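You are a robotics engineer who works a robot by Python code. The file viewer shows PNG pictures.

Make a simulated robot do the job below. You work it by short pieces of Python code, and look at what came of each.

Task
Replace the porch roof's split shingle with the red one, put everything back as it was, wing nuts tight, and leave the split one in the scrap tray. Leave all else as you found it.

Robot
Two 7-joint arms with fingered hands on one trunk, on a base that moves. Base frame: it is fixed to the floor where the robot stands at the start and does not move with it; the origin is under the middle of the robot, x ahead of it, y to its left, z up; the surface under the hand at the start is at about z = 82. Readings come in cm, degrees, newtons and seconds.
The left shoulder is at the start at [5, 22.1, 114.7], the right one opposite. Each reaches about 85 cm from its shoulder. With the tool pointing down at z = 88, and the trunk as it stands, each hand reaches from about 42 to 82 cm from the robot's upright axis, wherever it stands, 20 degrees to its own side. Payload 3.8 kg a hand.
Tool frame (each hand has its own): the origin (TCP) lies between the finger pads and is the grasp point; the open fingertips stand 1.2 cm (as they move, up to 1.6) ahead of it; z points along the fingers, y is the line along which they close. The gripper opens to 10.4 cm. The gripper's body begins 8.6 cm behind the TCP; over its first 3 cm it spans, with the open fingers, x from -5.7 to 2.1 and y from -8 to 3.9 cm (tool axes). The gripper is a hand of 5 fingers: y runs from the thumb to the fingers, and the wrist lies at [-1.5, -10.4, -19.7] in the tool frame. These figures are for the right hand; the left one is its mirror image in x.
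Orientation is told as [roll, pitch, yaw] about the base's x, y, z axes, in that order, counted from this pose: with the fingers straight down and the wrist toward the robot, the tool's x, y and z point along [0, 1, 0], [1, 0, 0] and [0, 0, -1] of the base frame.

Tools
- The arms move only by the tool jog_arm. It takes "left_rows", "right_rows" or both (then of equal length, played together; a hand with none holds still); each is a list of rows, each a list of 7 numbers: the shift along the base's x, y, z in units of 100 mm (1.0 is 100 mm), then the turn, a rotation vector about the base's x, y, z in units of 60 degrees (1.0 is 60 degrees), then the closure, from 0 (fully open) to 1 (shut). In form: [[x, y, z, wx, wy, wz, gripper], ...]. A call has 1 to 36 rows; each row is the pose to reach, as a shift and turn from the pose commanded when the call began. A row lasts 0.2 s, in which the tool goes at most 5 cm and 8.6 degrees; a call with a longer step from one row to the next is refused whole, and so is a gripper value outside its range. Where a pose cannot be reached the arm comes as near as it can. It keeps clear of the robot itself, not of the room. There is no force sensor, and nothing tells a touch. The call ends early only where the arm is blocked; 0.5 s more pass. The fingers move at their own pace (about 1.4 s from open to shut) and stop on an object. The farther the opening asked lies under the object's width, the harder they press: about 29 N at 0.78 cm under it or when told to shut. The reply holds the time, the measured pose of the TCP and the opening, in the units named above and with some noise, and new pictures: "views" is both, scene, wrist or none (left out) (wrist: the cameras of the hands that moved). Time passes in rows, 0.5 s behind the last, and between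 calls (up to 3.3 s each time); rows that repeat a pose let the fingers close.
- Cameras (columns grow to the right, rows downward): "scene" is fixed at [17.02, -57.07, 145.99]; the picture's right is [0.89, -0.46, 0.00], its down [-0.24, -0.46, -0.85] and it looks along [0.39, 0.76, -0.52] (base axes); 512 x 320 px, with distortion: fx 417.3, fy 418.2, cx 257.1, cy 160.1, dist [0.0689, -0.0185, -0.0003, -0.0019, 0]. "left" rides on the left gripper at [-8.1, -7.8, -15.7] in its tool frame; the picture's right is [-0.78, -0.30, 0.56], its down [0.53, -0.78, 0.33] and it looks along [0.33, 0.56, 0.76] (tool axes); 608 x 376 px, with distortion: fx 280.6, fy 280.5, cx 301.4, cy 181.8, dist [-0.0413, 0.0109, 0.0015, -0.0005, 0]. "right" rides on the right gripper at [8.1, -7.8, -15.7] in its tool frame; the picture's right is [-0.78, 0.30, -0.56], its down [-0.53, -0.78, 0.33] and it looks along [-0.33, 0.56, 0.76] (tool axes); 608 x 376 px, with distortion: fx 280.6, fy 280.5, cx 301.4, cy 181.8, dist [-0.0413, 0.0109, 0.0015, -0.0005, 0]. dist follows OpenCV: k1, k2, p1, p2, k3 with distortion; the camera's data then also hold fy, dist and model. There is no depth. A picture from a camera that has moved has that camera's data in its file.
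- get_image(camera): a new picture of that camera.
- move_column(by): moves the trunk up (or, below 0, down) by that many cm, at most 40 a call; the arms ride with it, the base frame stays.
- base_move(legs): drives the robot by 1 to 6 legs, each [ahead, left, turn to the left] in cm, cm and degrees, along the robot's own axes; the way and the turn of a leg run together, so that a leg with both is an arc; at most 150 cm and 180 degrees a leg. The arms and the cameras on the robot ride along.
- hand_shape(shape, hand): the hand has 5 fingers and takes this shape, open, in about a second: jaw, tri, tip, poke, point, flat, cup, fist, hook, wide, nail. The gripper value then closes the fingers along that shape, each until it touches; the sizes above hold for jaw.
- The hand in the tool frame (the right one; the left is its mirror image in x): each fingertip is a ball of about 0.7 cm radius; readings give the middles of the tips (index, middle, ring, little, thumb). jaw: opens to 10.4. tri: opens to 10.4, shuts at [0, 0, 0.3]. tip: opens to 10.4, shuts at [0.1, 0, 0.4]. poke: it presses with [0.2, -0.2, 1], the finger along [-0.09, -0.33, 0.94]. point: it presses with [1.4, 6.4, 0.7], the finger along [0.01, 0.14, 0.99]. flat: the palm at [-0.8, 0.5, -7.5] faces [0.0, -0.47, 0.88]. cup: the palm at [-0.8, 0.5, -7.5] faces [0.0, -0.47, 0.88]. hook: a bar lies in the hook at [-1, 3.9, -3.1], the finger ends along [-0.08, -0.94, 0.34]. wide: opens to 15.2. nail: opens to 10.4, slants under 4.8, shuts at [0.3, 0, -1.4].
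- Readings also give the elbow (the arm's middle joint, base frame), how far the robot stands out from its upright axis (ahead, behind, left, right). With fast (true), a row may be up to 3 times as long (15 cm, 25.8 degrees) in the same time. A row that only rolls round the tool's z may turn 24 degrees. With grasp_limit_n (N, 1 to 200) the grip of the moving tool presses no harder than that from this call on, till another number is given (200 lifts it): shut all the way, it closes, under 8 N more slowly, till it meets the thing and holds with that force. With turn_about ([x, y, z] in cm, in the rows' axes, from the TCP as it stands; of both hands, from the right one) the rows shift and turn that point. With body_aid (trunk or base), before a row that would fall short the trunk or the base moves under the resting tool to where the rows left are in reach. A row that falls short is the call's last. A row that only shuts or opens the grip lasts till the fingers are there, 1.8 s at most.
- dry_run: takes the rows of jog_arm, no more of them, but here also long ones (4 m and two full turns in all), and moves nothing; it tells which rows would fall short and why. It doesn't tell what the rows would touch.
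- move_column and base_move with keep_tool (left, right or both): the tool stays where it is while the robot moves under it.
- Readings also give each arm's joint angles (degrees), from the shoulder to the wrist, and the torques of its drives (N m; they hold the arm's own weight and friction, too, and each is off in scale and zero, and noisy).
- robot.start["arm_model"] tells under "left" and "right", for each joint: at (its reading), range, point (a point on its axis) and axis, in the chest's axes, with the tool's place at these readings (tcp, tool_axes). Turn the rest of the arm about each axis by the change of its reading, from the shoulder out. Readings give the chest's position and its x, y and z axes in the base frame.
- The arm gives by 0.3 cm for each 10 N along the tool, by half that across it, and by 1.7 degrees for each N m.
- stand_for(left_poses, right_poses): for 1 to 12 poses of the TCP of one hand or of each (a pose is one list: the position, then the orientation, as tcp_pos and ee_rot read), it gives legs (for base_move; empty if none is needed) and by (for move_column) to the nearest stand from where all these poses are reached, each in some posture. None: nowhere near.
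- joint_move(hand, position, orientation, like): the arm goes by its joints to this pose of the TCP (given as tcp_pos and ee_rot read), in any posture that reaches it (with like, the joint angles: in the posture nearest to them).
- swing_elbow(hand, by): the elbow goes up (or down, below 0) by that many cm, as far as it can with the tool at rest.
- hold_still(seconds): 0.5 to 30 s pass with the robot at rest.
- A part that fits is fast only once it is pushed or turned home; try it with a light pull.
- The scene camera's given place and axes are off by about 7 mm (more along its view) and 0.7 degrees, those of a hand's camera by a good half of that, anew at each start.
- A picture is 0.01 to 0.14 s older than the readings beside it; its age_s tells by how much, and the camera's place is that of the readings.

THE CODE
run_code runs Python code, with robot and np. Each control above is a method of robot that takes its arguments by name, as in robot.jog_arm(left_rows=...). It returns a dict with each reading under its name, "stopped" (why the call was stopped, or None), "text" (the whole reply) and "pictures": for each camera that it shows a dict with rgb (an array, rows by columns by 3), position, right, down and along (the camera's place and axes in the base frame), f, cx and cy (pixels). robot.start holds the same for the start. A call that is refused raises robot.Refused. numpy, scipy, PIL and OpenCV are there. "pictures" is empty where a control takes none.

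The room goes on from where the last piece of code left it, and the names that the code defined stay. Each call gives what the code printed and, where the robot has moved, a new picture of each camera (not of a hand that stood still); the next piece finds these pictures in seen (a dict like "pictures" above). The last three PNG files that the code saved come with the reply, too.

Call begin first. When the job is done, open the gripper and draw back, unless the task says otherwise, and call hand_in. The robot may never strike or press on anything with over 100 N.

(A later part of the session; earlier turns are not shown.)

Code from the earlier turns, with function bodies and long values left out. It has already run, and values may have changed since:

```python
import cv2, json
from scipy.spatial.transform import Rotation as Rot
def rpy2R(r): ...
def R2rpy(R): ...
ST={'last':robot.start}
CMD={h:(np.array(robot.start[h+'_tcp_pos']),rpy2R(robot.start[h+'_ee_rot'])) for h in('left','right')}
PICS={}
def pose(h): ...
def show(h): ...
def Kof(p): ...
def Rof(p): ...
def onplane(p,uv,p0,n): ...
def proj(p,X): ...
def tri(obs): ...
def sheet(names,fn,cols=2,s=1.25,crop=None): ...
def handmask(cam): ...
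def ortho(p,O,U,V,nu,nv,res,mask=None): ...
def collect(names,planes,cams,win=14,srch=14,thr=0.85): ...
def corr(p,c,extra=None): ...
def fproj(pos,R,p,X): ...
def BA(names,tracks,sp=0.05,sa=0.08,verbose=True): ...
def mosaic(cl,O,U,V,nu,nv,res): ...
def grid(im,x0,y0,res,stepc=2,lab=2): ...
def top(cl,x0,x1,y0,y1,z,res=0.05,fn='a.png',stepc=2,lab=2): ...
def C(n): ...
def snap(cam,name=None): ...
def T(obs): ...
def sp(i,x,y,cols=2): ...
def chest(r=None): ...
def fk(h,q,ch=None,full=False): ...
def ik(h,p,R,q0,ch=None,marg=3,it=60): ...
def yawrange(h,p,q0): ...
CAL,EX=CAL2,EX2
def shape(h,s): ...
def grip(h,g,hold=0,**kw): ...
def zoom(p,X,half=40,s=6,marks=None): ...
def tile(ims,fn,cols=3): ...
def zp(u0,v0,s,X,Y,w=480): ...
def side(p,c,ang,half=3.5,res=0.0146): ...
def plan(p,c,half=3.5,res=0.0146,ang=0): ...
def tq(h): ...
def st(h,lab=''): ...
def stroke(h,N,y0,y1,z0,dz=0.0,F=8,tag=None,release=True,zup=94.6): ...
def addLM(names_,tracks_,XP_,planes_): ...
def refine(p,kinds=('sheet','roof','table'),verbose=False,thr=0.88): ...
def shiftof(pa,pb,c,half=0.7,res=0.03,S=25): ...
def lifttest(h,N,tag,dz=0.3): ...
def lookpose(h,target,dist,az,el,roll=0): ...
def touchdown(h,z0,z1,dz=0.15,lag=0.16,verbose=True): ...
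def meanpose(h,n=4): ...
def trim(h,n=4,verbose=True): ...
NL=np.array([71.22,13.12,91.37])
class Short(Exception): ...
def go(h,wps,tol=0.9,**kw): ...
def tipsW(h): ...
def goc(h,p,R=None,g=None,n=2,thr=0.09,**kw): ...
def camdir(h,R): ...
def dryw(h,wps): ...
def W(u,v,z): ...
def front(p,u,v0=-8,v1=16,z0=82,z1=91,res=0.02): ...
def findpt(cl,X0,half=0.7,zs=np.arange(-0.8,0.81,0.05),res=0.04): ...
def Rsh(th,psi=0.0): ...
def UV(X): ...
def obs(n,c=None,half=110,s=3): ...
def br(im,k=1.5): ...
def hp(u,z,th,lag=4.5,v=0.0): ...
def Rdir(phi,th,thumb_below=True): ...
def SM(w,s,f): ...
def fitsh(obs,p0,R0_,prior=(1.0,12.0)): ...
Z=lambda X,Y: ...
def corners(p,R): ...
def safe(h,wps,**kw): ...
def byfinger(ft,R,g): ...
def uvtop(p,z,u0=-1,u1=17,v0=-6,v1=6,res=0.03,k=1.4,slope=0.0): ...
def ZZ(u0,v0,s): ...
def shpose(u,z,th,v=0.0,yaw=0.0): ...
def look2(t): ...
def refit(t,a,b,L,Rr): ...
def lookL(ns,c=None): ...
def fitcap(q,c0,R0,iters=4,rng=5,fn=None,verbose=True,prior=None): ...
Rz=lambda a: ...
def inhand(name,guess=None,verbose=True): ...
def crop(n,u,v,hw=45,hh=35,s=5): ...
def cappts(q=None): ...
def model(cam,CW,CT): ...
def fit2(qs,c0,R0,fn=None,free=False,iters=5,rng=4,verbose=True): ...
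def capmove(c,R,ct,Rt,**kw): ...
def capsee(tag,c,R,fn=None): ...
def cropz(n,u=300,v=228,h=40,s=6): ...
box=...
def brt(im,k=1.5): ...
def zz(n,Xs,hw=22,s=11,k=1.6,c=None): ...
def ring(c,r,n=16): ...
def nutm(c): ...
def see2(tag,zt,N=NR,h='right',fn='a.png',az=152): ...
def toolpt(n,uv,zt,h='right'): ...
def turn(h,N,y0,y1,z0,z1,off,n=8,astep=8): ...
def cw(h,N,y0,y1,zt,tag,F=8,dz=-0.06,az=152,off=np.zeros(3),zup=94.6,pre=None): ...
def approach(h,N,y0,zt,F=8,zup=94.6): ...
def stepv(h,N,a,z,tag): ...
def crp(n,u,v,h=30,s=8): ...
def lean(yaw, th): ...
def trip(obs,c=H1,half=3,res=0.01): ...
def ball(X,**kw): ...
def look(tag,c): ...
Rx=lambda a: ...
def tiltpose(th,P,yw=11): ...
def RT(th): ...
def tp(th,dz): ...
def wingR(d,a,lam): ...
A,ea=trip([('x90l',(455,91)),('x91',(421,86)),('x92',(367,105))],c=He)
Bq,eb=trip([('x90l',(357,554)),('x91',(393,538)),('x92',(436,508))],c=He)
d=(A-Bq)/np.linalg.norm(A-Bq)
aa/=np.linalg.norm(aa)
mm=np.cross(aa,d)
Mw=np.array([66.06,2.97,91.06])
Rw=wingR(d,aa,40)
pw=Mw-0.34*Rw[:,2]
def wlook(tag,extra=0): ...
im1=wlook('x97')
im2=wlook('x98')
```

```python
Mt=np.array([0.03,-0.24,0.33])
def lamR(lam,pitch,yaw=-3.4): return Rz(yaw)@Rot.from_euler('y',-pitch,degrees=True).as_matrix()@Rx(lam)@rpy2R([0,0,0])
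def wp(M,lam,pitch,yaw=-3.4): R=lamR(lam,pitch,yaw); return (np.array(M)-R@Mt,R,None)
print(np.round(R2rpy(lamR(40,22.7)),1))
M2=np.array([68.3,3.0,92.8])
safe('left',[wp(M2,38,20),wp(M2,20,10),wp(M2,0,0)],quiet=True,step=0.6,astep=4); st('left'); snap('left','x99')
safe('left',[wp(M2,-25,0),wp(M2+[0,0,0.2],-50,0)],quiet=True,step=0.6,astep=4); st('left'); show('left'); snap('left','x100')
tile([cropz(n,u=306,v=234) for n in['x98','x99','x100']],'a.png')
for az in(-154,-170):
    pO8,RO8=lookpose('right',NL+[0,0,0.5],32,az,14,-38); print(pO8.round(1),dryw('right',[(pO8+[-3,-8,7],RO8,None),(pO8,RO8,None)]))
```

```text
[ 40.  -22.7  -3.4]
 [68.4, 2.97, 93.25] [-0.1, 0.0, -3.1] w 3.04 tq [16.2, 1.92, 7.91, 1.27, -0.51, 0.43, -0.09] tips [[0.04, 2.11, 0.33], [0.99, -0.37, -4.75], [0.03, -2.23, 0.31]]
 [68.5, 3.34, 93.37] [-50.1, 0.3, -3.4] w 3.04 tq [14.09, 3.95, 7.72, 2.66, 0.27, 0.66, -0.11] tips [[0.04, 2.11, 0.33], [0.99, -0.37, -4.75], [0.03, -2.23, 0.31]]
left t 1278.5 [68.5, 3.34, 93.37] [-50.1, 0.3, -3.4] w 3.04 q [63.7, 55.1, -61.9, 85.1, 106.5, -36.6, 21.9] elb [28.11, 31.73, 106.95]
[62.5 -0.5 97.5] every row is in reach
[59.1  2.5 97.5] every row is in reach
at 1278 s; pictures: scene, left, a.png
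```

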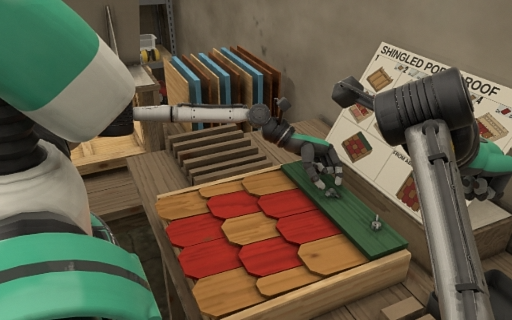

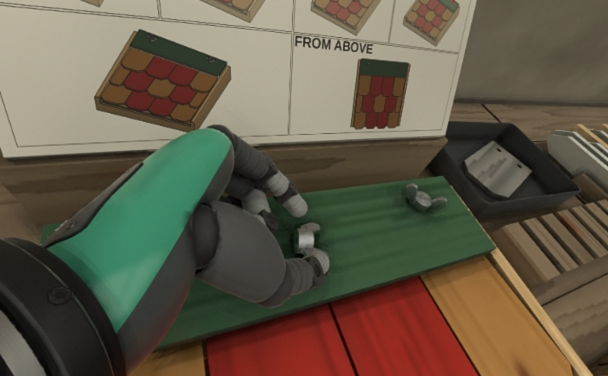

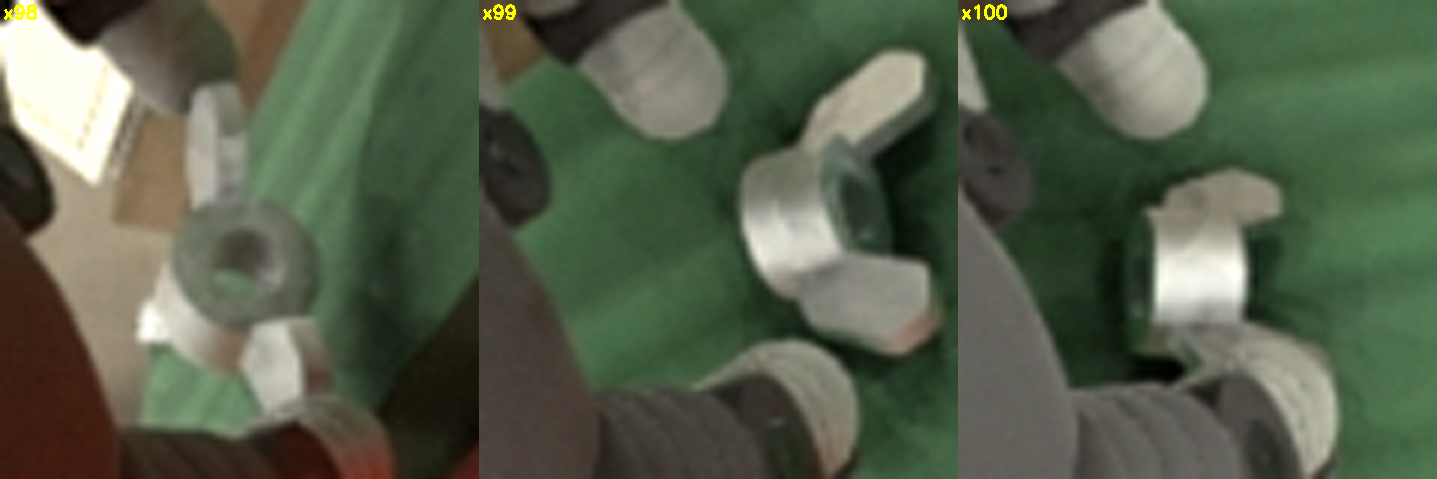

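```python
safe('left',[([68,6,97],rpy2R([-20,0,0]),0.76),([69,9,97],rpy2R([0,-10,0]),None)],quiet=True,grasp_limit_n=200); snap('left','x101')
safe('left',[([67,3,96],rpy2R([0,0,45]),None),([68,2.5,95.5],rpy2R([0,0,85]),None)],quiet=True); snap('left','x102'); show('left')
for n in['x101','x102']: refine(n,verbose=True)
Hn=np.array([68.5,3.0,91.19])
tile([brt(plan(n,Hn,3,0.01),1.2) for n in['x101','x102']],'a.png',cols=2); print(C('x101')['position'].round(1),C('x102')['position'].round(1))
```

```text
left t 1283.6 [67.87, 2.53, 95.64] [-0.1, -0.1, 85.1] w 2.33 q [94.6, 15.4, -87.4, 61.9, 57.3, -114.1, 125.2] elb [40.71, 14.01, 114.94]
x101 n 30 corr [ 0.15  0.01  0.09 -0.03 -0.06 -0.01] res 0.1119538537932101
x102 n 11 corr [ 0.1  -0.04 -0.03 -0.04 -0.05 -0.  ] res 0.23477434890932614
[ 58.6   1.  111.1] [ 75.2  -5.9 111.2]
at 1284 s; pictures: scene, left, a.png
```

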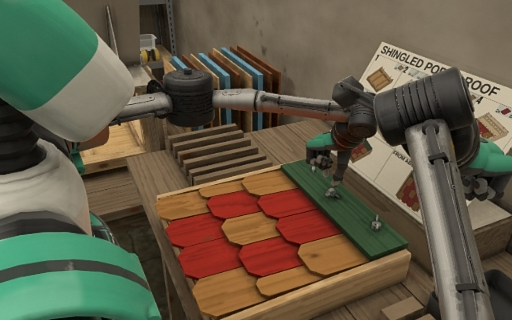

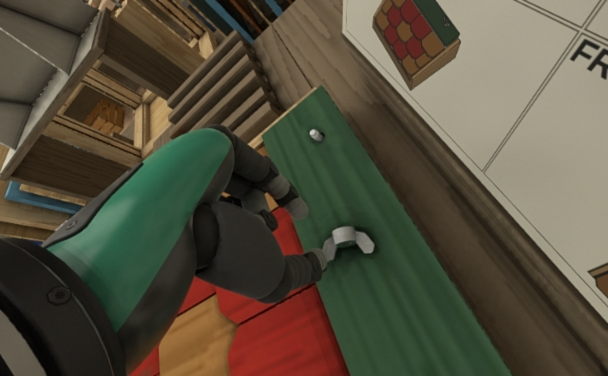

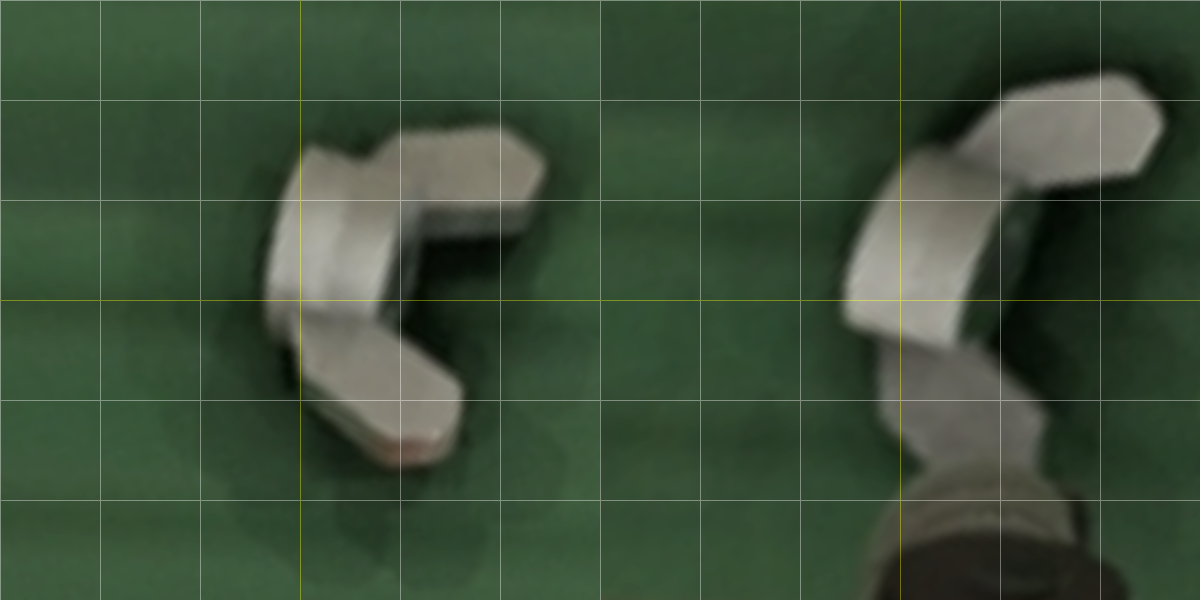

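```python
Rq=rpy2R([0,0,73]); Hn=np.array([69.01,2.56,91.19])
go('left',(Hn+[0,0,2.6],Rq,0.77),quiet=True); goc('left',Hn+[0,0,2.6],Rq); go('left',(Hn+[0,0,0.3],None,None),quiet=True,step=0.6); st('left'); print((tipsW('left')[[0,4]]-Hn).round(2)); snap('left','x103')
refine('x103',verbose=True)
tile([cropz('x103',u=306),cv2.resize(brt(plan('x103',Hn,3,0.0125),1.2),(479,479))],'a.png',cols=2)
```

```text
[68.96, 2.57, 91.56] [0.0, -0.2, 73.3] w 2.33 tq [17.51, 1.21, 5.88, 1.0, -0.75, -0.49, -0.03] tips [[0.04, 1.94, 0.37], [0.99, -0.37, -4.75], [-0.03, -1.99, 0.37]]
[[ 0.47  1.88  0.01]
 [-0.59 -1.9  -0.01]]
few landmarks 0
at 1286 s; pictures: scene, left, a.png
```

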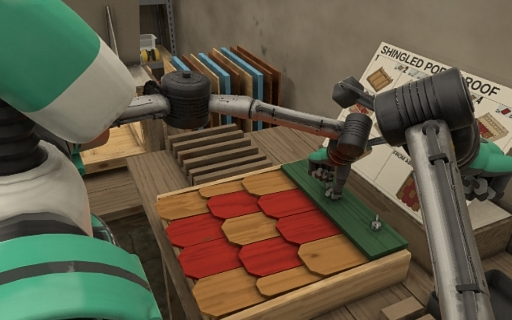

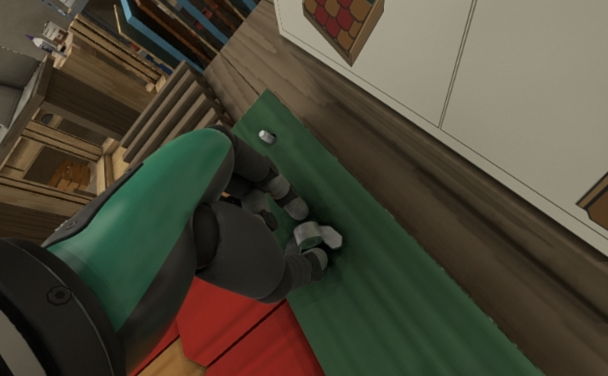

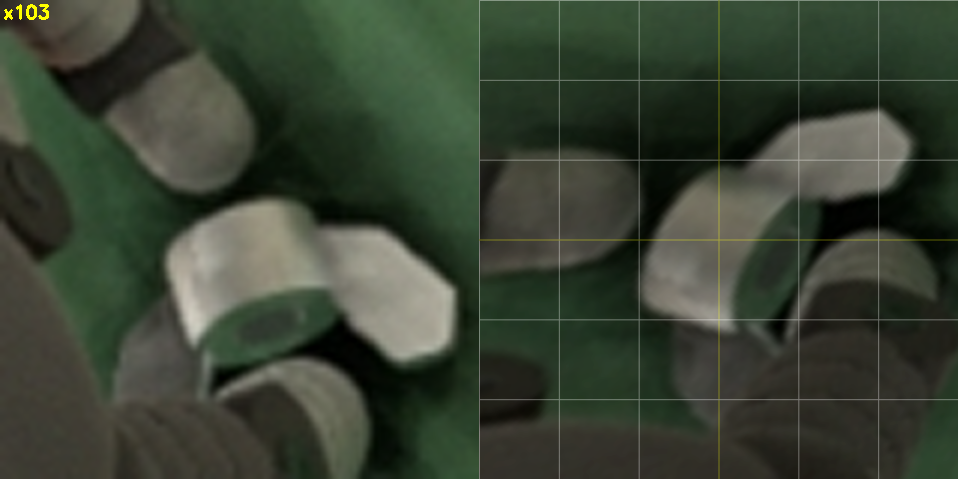

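```python
go('left',(CMD['left'][0]+[-0.08,-0.12,-0.03],None,None),quiet=True)
grip('left',1.0,hold=8,grasp_limit_n=5); st('left'); snap('left','x104')
pm,Rm=pose('left'); tps=np.array(ST['last']['left_fingertips'])[[0,4]]; Ht=np.array([0,tps[:,1].mean(),pm[2]-91.19]); print(Ht)
He=np.array([65.68,2.5,91.19]); Re=rpy2R([0,0,-2.3])
go('left',[(CMD['left'][0]+[0,0,0.5],None,None),(He+[2,0,0.5]-Re@Ht,Re,None),(He+[0,0,0.5]-Re@Ht,Re,None),(He+[0,0,0.15]-Re@Ht,Re,None)],quiet=True,step=0.6,astep=6); st('left'); snap('left','x105')
refine('x105',verbose=True)
tile([cropz('x104',u=306),cropz('x105',u=306),cv2.resize(brt(plan('x105',He,3,0.0125),1.2),(479,479))],'a.png',cols=3)
```

```text
[68.89, 2.48, 91.51] [0.0, -0.1, 73.3] w 0.04 tq [18.32, 0.67, 5.58, 0.68, -0.76, -0.45, -0.09] tips [[-0.11, 0.96, 0.43], [0.89, -0.31, -5.6], [-0.01, -0.93, 0.29]]
[0.    0.015 0.32 ]
 [65.68, 2.43, 91.75] [0.0, 0.1, -2.2] w 0.1 tq [14.77, 0.58, 7.26, 0.34, -0.61, 0.37, -0.1] tips [[-0.07, 0.8, 0.48], [0.89, -0.31, -5.6], [0.01, -0.97, 0.46]]
x105 n 29 corr [-0.01 -0.01  0.08  0.18  0.09 -0.13] res 0.14368534847267256
at 1294 s; pictures: scene, left, a.png
```

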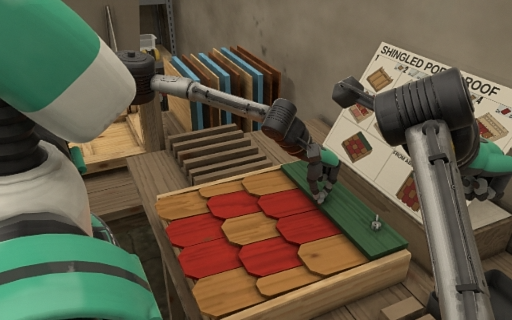

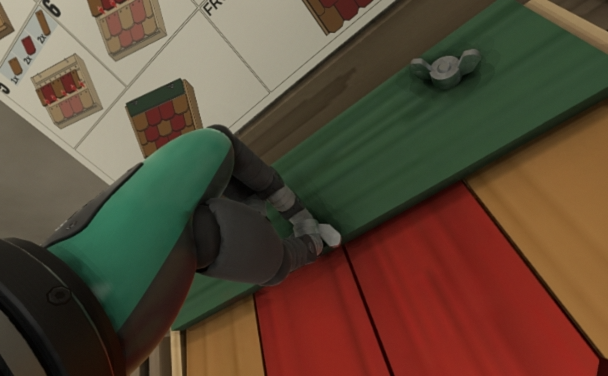

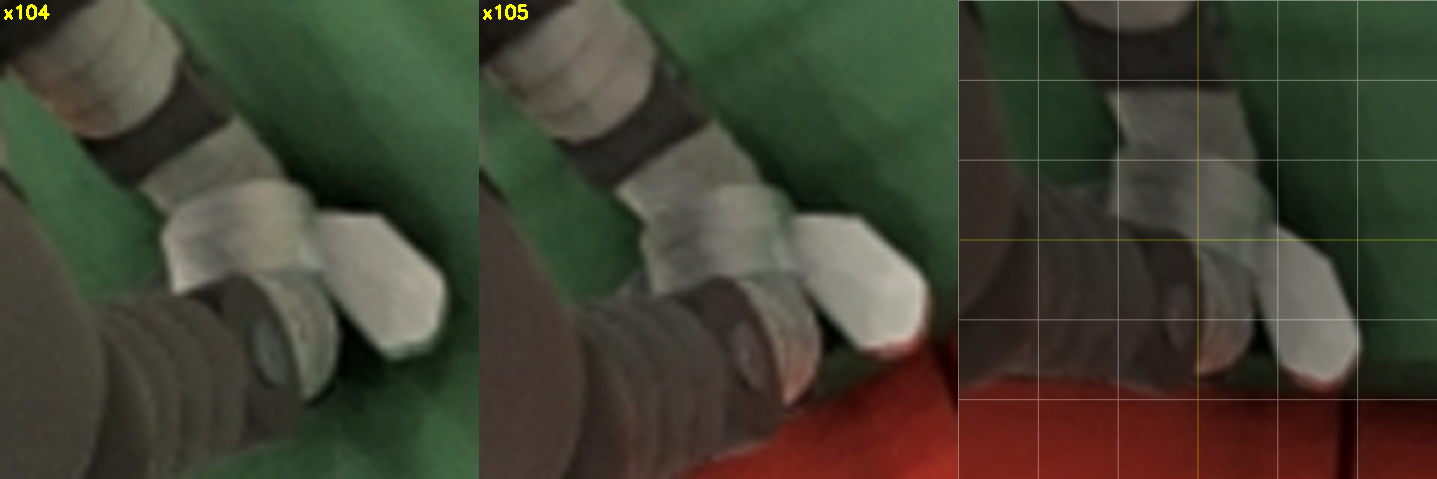

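```python
p=He+[-0.22,0,-0.08]-Re@Ht
go('left',(p,None,None),quiet=True); st('left')
grip('left',0.87,hold=2); grip('left',0.68,hold=2); snap('left','x106')
go('left',(p+[0,0,3.5],None,None),quiet=True,step=0.7)
safe('left',[([70,10,97],rpy2R([0,-5,0]),None)],quiet=True); snap('left','x107')
safe('left',[([66,3,96],rpy2R([0,0,-45]),None),([64,2.5,95.5],rpy2R([0,0,-92]),None)],quiet=True); snap('left','x108')
for n in['x106','x107','x108']: refine(n,verbose=True); print(C(n)['position'].round(1))
tile([brt(plan(n,He,3,0.0125),1.2) for n in['x106','x107','x108']],'a.png',cols=3)
```

```text
[65.39, 2.5, 91.41] [-0.1, 0.1, -2.2] w 0.1 tq [14.71, 1.18, 7.54, 0.91, -0.74, 0.19, -0.06] tips [[-0.09, 0.83, 0.4], [0.89, -0.31, -5.6], [0.01, -0.97, 0.46]]
x106 n 27 corr [-0.   -0.04  0.08  0.09  0.06 -0.07] res 0.13283511597107633
[ 57.3  -5.1 107.2]
x107 n 26 corr [-0.05  0.07  0.01  0.01  0.02  0.02] res 0.0834289553923
[ 60.9   2.1 112. ]
x108 n 34 corr [-0.15  0.03  0.02 -0.3   0.07  0.17] res 0.23490436353988287
[ 56.1  10.7 111.1]
at 1303 s; pictures: scene, left, a.png
```

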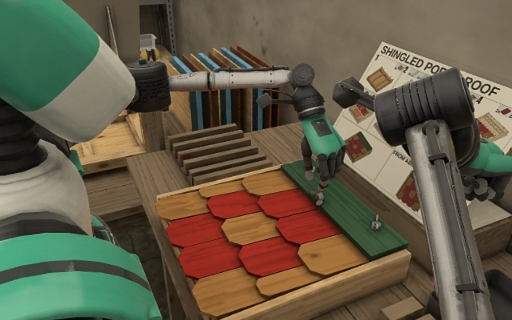

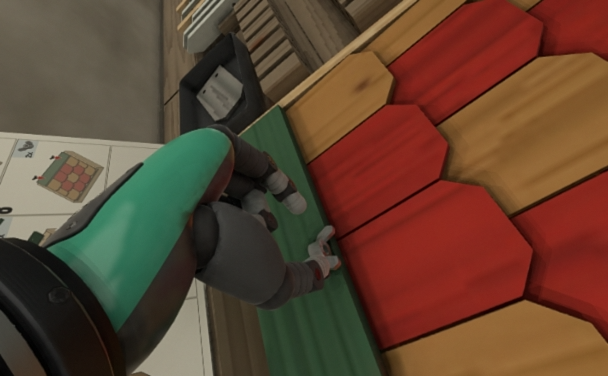

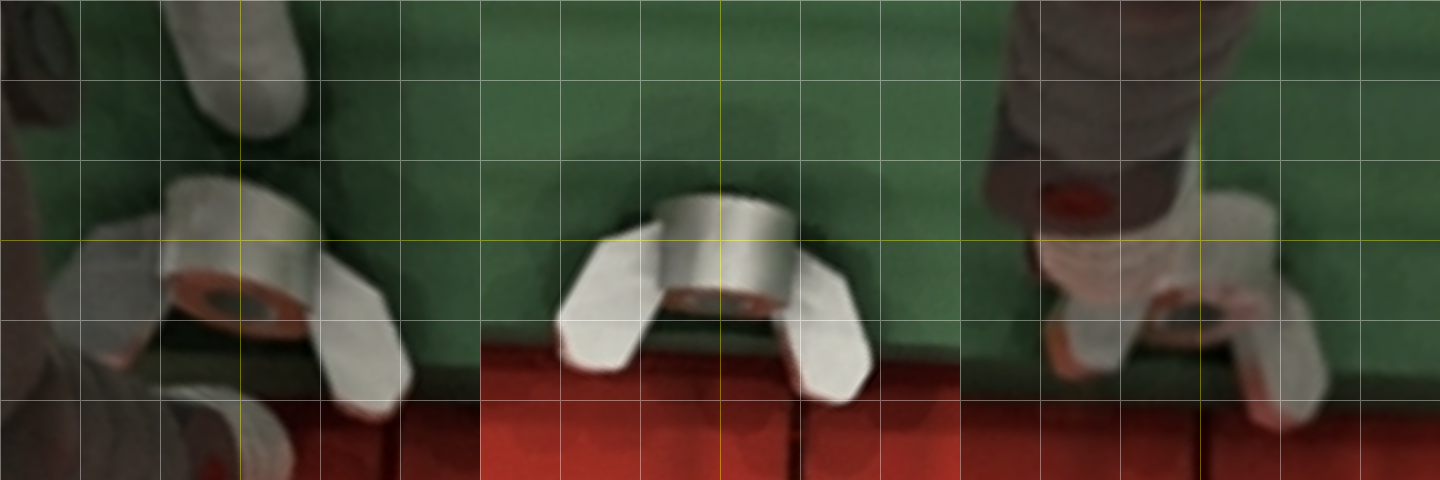

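```python
pO9,RO9=lookpose('right',He,36,-112,14,-38); B=pO9+(box*[-1,1,1])@RO9.T; print(pO9.round(1),B.min(0).round(1),B.max(0).round(1))
safe('right',[(pO9+[-4,-6,8],RO9,None),(pO9,RO9,None)],quiet=True); show('right')
Rs=lean(-93,-52); St=np.array([0,0,0.35]); ex_=Rz(-3)@np.array([1.,0,0]); E0=np.array([64.67,2.65,90.27])
def sc(f,z): return (E0+ex_*f+[0,0,z]-Rs@St,Rs,None)
print(dryw('left',[sc(-3,3),sc(-2,-0.5),sc(-0.85,-0.5),sc(1.5,1.7)]))
safe('left',[([61,2.6,95.5],lean(-93,-25),0.815),sc(-3,2.5),sc(-2.6,0.2)],quiet=True,astep=6,step=1.2); goc('left',*sc(-2.6,0.2)[:2]); st('left'); show('left')
def slook(tag):
    snap('left',tag+'l');snap('right',tag+'r'); qr=refine(tag+'r',kinds=('sheet',)); X=tipsW('left')[[0,4]]
    print(tag,'balls f,y,z',np.c_[(X-E0)@ex_,X[:,1],X[:,2]-90.27].round(2).tolist())
    return [cv2.resize(cropz(tag+'l',u=308,v=232),(400,400)),brt(side(qr,E0+[0.5,0,1],0,3,0.015),1.3)]
ims=slook('s20'); tile(ims,'a.png',cols=2)
```

```text
[ 66.8 -17.   97.8] [ 54.8 -42.2  94. ] [ 72.4 -14.5 109.2]
right t 1306.2 [66.61, -16.91, 97.9] [-9.9, -53.8, 75.8] w 0.01 q [44.5, 33.9, -35.5, 84.4, 127.5, -43.1, -82.7] elb [28.98, -50.03, 97.19]
every row is in reach
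 [61.92, 2.85, 90.79] [51.8, -0.4, -92.6] w 1.87 tq [10.91, 3.03, 7.52, 2.0, -0.12, 0.85, 0.06] tips [[0.05, 1.71, 0.47], [0.95, -0.43, -4.65], [-0.02, -1.64, 0.29]]
left t 1310.4 [61.92, 2.85, 90.79] [51.8, -0.4, -92.6] w 1.87 q [74.7, 69.7, -85.3, 115.9, 73.0, -17.9, -61.5] elb [24.07, 35.67, 111.35]
s20 balls f,y,z [[-2.34, 1.12, 0.28], [-2.55, 4.48, 0.31]]
at 1310 s; pictures: scene, right, left, a.png
```

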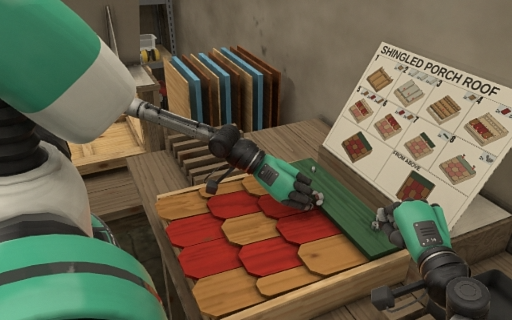

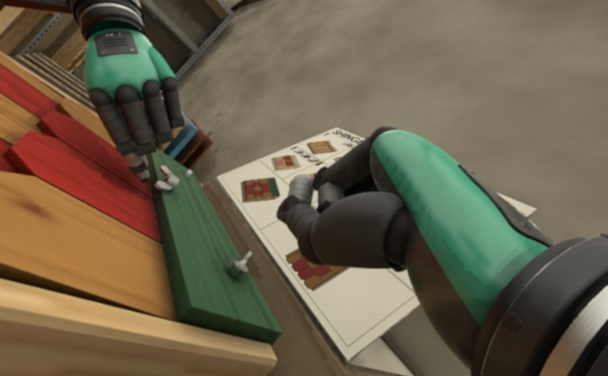

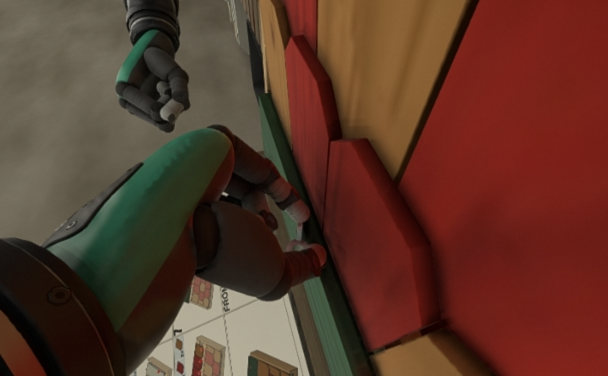

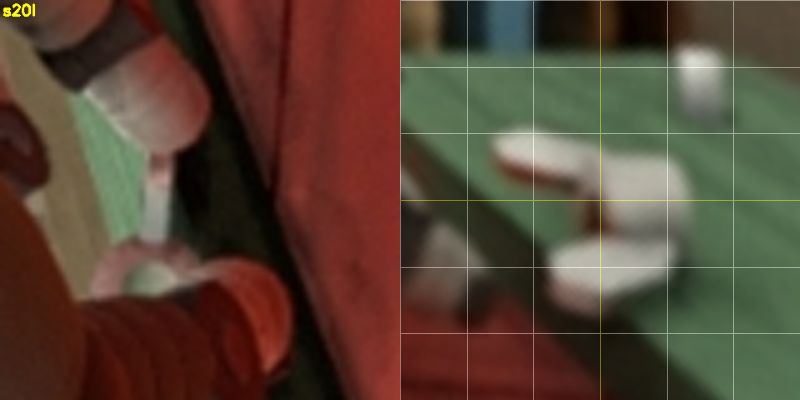

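```python
slook('sc0')
```

```text
sc0 balls f,y,z [[-2.34, 1.12, 0.28], [-2.55, 4.48, 0.31]]
at 1310 s; pictures: none, as the robot has not moved
```

```python
ims=slook('sc0'); tile(ims,'a.png'); print(E0,ex_,St,R2rpy(Rs)); st('left','sc0'); print(tipsW('left').round(2))
```

```text
sc0 balls f,y,z [[-2.34, 1.12, 0.28], [-2.55, 4.48, 0.31]]
[64.67  2.65 90.27] [ 0.99862953 -0.05233596  0.        ] [0.   0.   0.35] [ 52.   0. -93.]
sc0 [61.92, 2.85, 90.79] [51.8, -0.4, -92.6] w 1.87 tq [10.91, 3.03, 7.52, 2.0, -0.12, 0.85, 0.06] tips [[0.05, 1.71, 0.47], [0.95, -0.43, -4.65], [-0.02, -1.64, 0.29]]
[[62.24  1.12 90.55]
 [58.88  3.44 94.41]
 [59.22  3.7  96.14]
 [59.51  3.91 97.43]
 [62.21  4.48 90.58]]
at 1310 s; pictures: a.png
```

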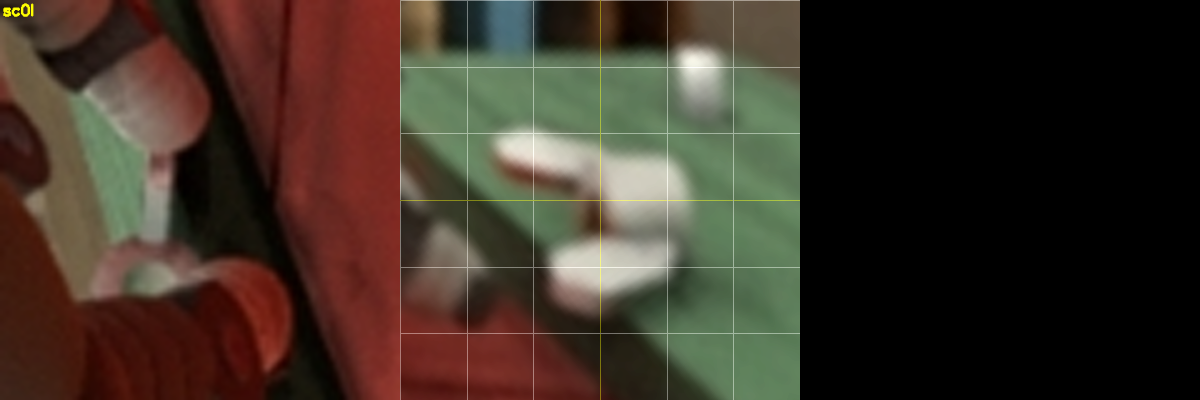

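```python
from PIL import Image
snap('scene','sc0s')
for k in ['sc0l','sc0r','sc0s']:
    im=PICS[k]['rgb']; Image.fromarray(cv2.resize(im,None,fx=2,fy=2,interpolation=cv2.INTER_CUBIC)).save(k+'.png')
```

```text
at 1310 s; pictures: sc0l.png, sc0r.png, sc0s.png
```

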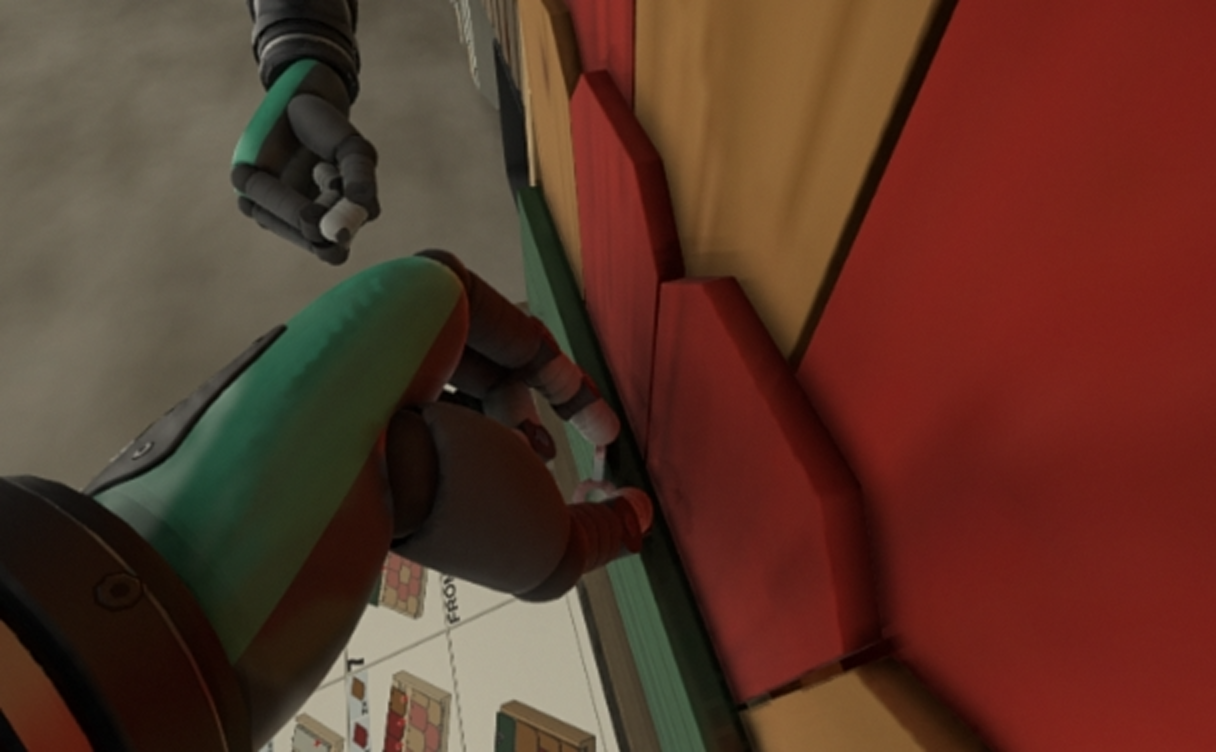

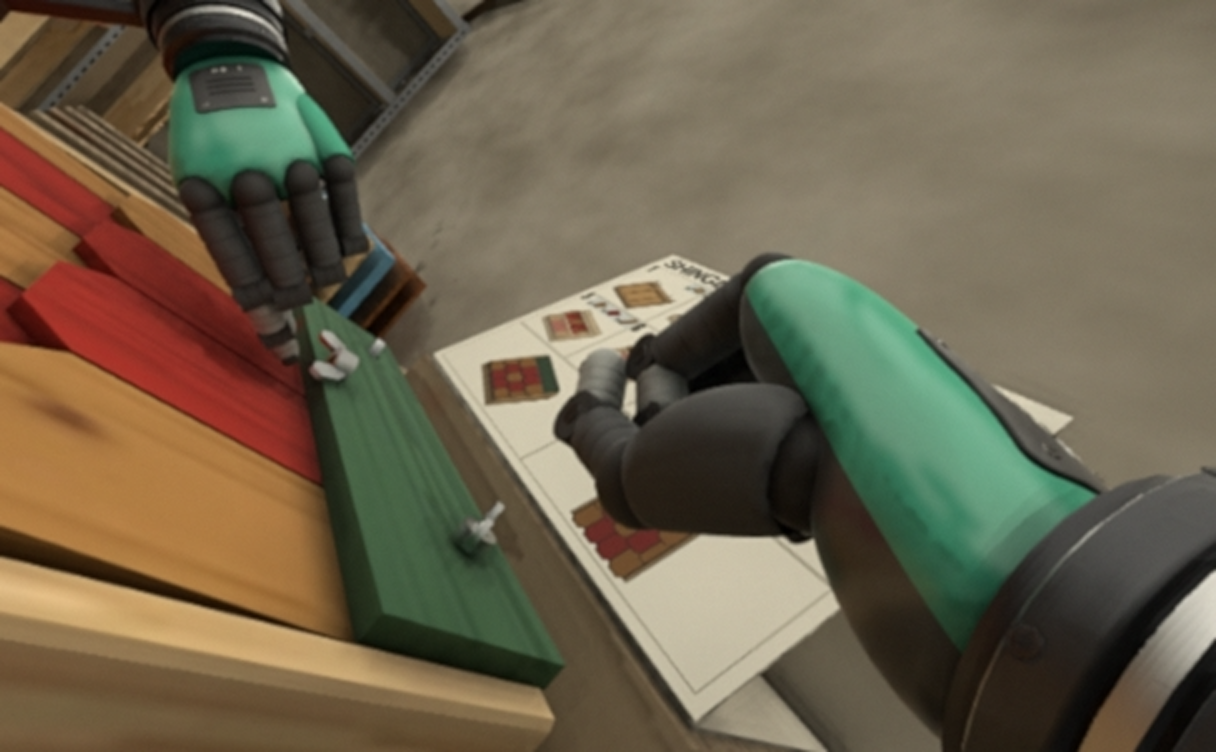

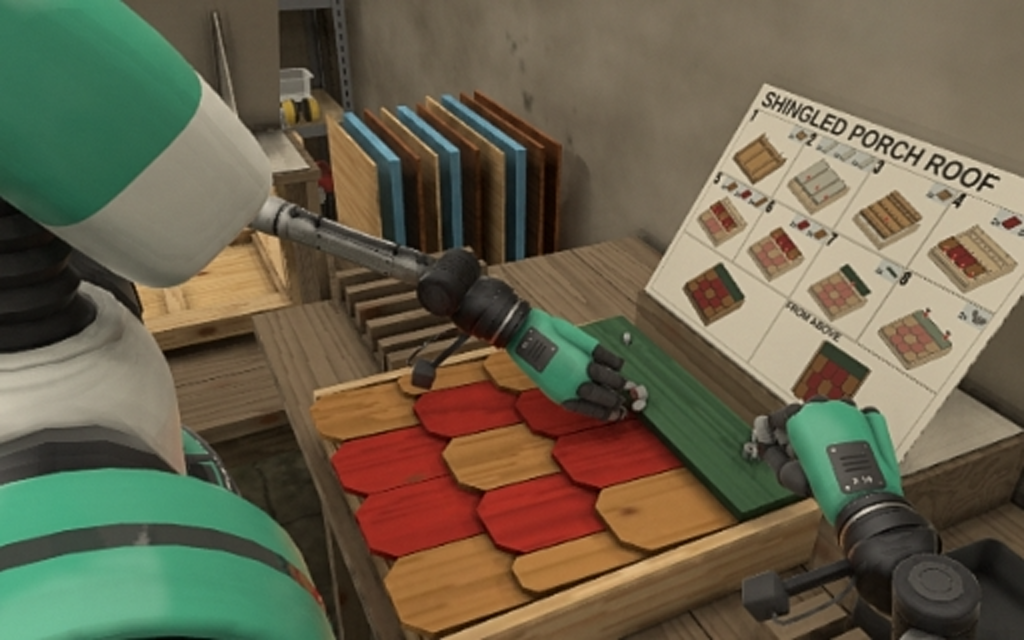

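```python
print(PICS['sc0l']['position'])
go('left',sc(-1.9,-0.5),step=0.4,quiet=True); st('left','sc1'); ims=slook('sc1')
go('left',sc(-1.3,-0.6),step=0.3,quiet=True); st('left','sc2'); ims+=slook('sc2')
tile(ims,'a.png')
```

```text
[44.87 11.48 94.05]
sc1 [62.6, 2.76, 90.04] [51.8, -0.3, -92.4] w 1.87 tq [11.71, 2.47, 7.26, 2.06, 0.0, 0.98, -0.03] tips [[0.05, 1.71, 0.47], [0.95, -0.43, -4.65], [-0.02, -1.64, 0.29]]
sc1 balls f,y,z [[-1.65, 1.03, -0.47], [-1.87, 4.39, -0.43]]
sc2 [63.17, 2.85, 89.92] [51.9, -0.4, -92.6] w 1.87 tq [11.75, 3.11, 7.08, 2.04, 0.06, 0.91, -0.06] tips [[0.05, 1.71, 0.47], [0.95, -0.43, -4.65], [-0.02, -1.64, 0.29]]
sc2 balls f,y,z [[-1.1, 1.12, -0.59], [-1.3, 4.48, -0.56]]
at 1312 s; pictures: scene, left, a.png
```

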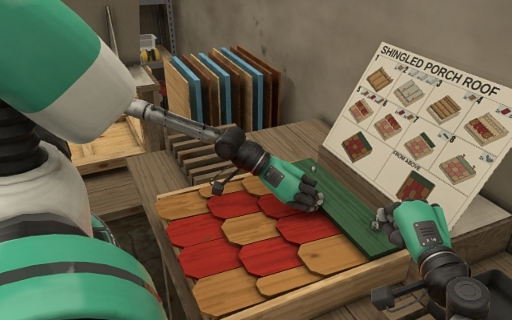

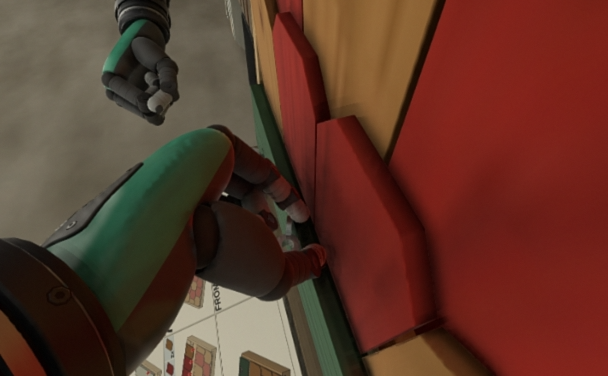

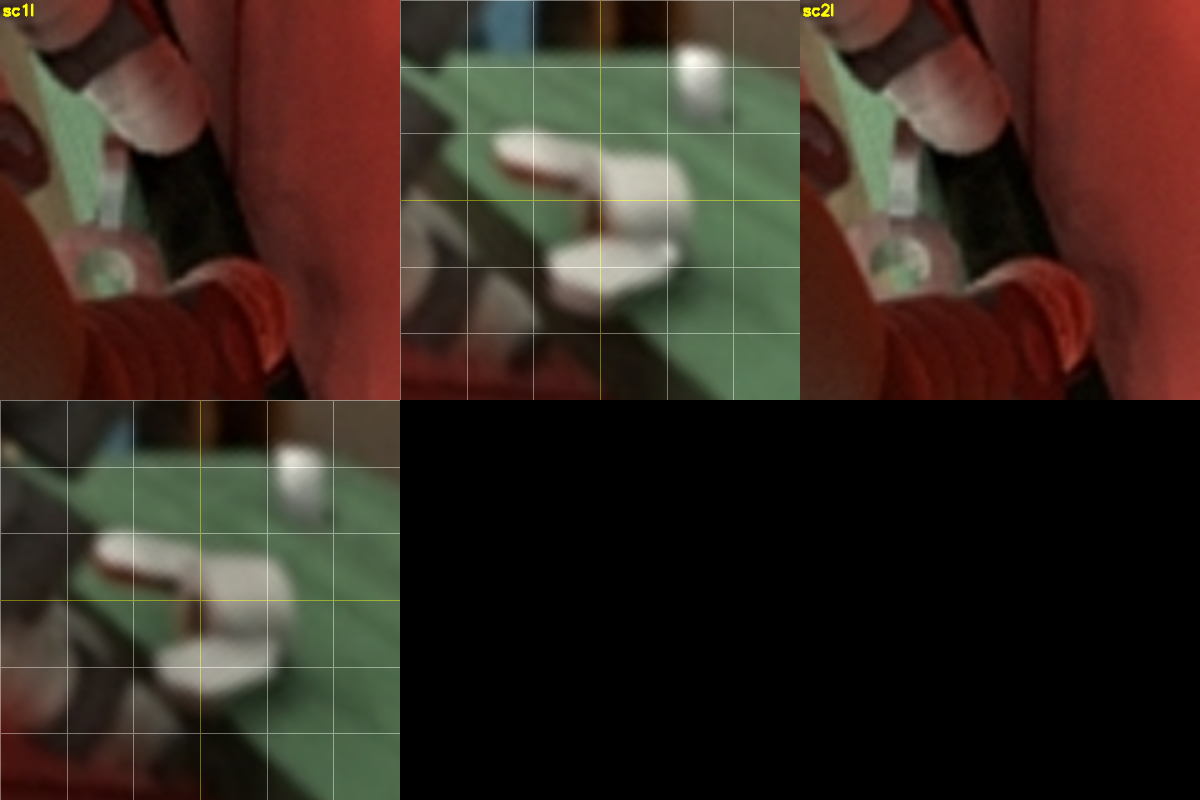

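```python
go('left',sc(-1.0,-0.58),step=0.3,quiet=True); st('left','sc3'); ims=slook('sc3')
go('left',sc(-0.98,-0.1),step=0.15,quiet=True); st('left','sc4'); ims+=slook('sc4')
go('left',sc(-0.8,0.3),step=0.15,quiet=True); st('left','sc5'); ims+=slook('sc5')
tile(ims,'a.png')
```

```text
sc3 [63.39, 2.73, 89.9] [51.9, -0.4, -92.5] w 1.87 tq [11.29, 2.22, 8.01, 1.91, -0.07, 0.94, -0.12] tips [[0.05, 1.71, 0.47], [0.95, -0.43, -4.65], [-0.02, -1.64, 0.29]]
sc3 balls f,y,z [[-0.87, 1.0, -0.61], [-1.08, 4.36, -0.58]]
sc4 [63.43, 2.69, 90.35] [51.9, -0.4, -92.5] w 1.96 tq [12.11, 2.75, 7.49, 2.27, -0.2, 0.96, -0.01] tips [[0.05, 1.71, 0.47], [0.95, -0.43, -4.65], [0.07, -1.89, 0.36]]
sc4 balls f,y,z [[-0.82, 0.96, -0.16], [-0.93, 4.56, -0.1]]
sc5 [63.66, 2.7, 90.83] [51.8, -0.5, -92.6] w 1.96 tq [11.96, 3.74, 7.7, 2.1, 0.05, 0.93, -0.01] tips [[0.05, 1.71, 0.47], [0.95, -0.43, -4.65], [0.07, -1.89, 0.36]]
sc5 balls f,y,z [[-0.6, 0.97, 0.32], [-0.7, 4.57, 0.38]]
at 1316 s; pictures: scene, left, a.png
```

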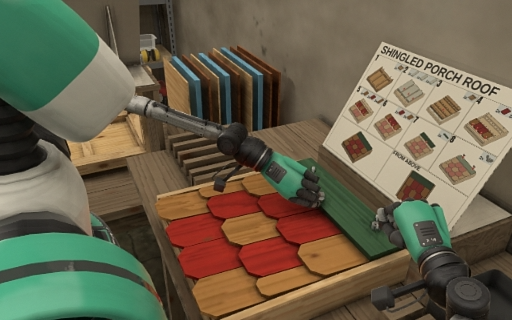

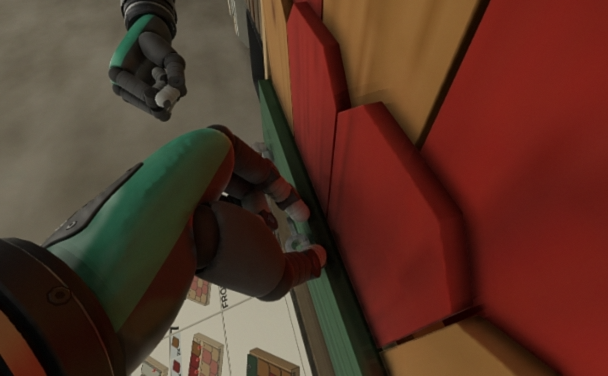

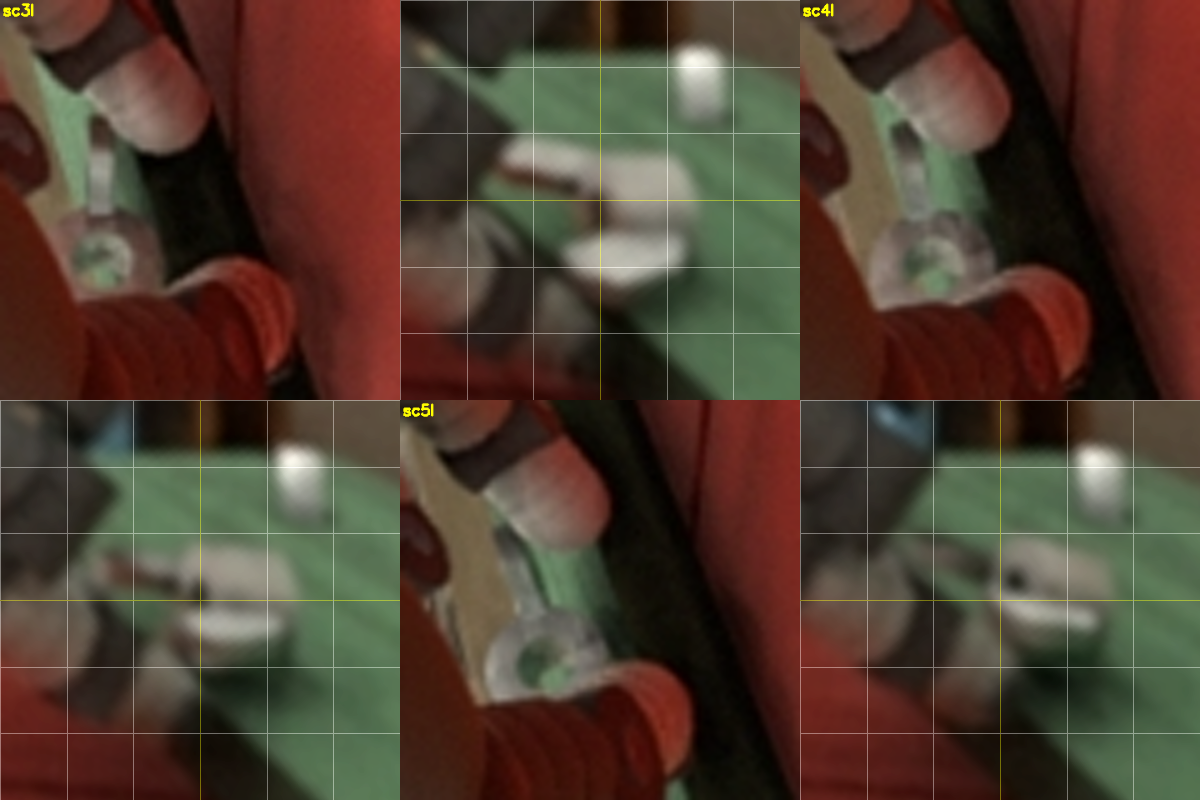

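```python
go('left',sc(-0.52,0.63),step=0.15,quiet=True); st('left','sc6'); ims=slook('sc6')
go('left',sc(-0.17,0.92),step=0.15,quiet=True); st('left','sc7'); ims+=slook('sc7')
tile(ims,'a.png')
```

```text
sc6 [63.89, 2.73, 91.22] [51.9, -0.3, -92.7] w 1.96 tq [11.8, 2.48, 7.84, 1.72, -0.17, 0.96, -0.04] tips [[0.05, 1.71, 0.47], [0.95, -0.43, -4.65], [-0.11, -1.72, 0.32]]
sc6 balls f,y,z [[-0.37, 1.0, 0.71], [-0.61, 4.44, 0.66]]
sc7 [64.29, 2.67, 91.5] [51.8, -0.3, -92.6] w 1.95 tq [12.22, 2.5, 7.73, 1.92, 0.04, 0.92, -0.04] tips [[0.05, 1.71, 0.47], [0.95, -0.43, -4.65], [0.01, -1.72, 0.26]]
sc7 balls f,y,z [[0.03, 0.94, 0.99], [-0.18, 4.38, 1.07]]
at 1318 s; pictures: scene, left, a.png
```

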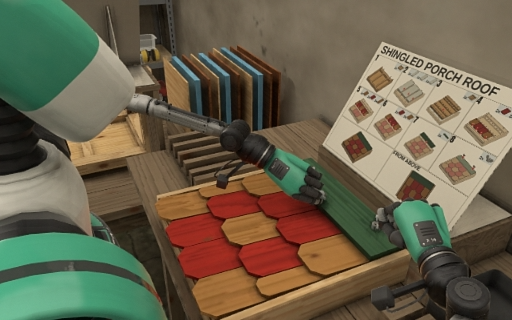

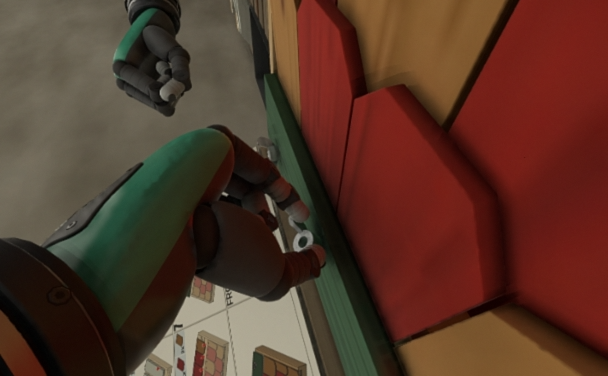

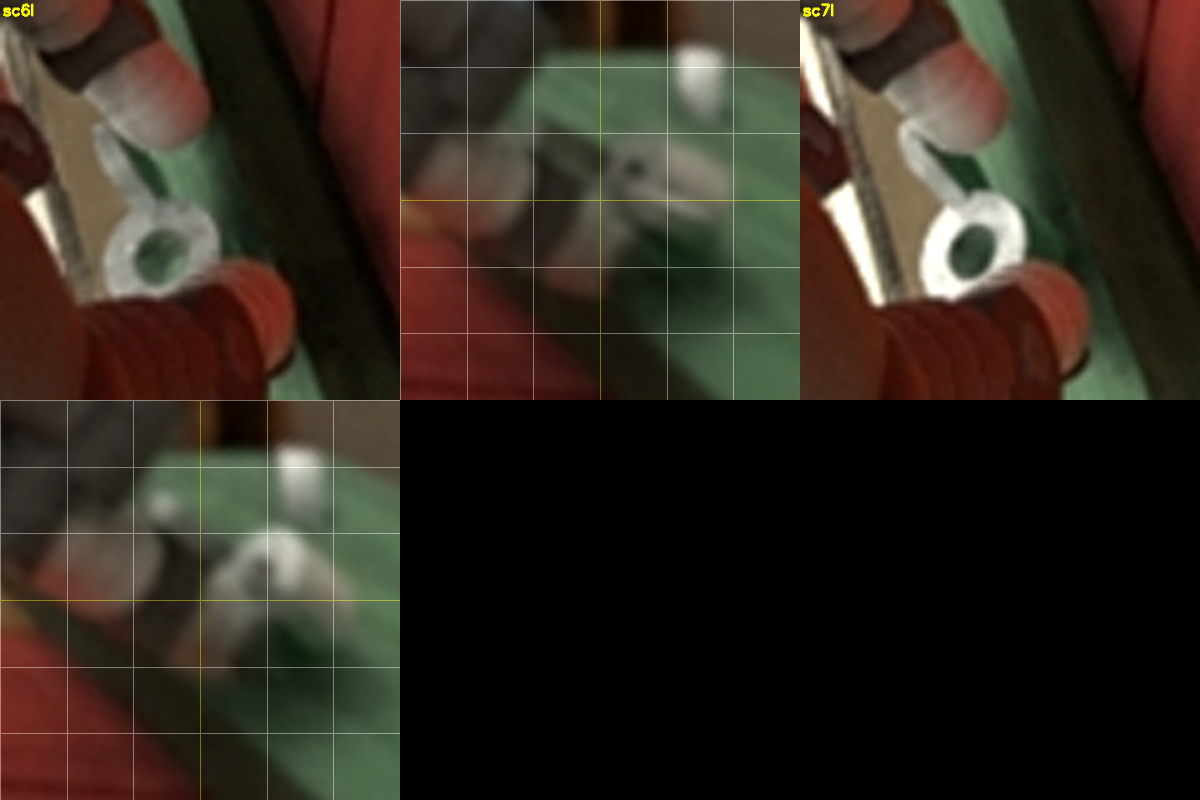

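```python
go('left',sc(0.2,1.15),step=0.15,quiet=True); st('left','sc8'); ims=slook('sc8')
go('left',sc(0.55,1.35),step=0.15,quiet=True); st('left','sc9'); ims+=slook('sc9')
tile(ims,'a.png')
```

```text
sc8 [64.71, 2.6, 91.6] [51.9, -0.4, -92.6] w 1.95 tq [12.5, 2.33, 7.36, 1.87, 0.1, 0.96, -0.02] tips [[0.05, 1.71, 0.47], [0.95, -0.43, -4.65], [0.01, -1.72, 0.26]]
sc8 balls f,y,z [[0.46, 0.87, 1.09], [0.24, 4.31, 1.17]]
sc9 [65.03, 2.72, 92.03] [51.9, -0.4, -92.6] w 1.95 tq [11.39, 2.48, 7.42, 1.93, 0.09, 1.02, -0.05] tips [[0.05, 1.71, 0.47], [0.95, -0.43, -4.65], [0.01, -1.72, 0.26]]
sc9 balls f,y,z [[0.77, 0.99, 1.52], [0.55, 4.43, 1.6]]
at 1321 s; pictures: scene, left, a.png
```

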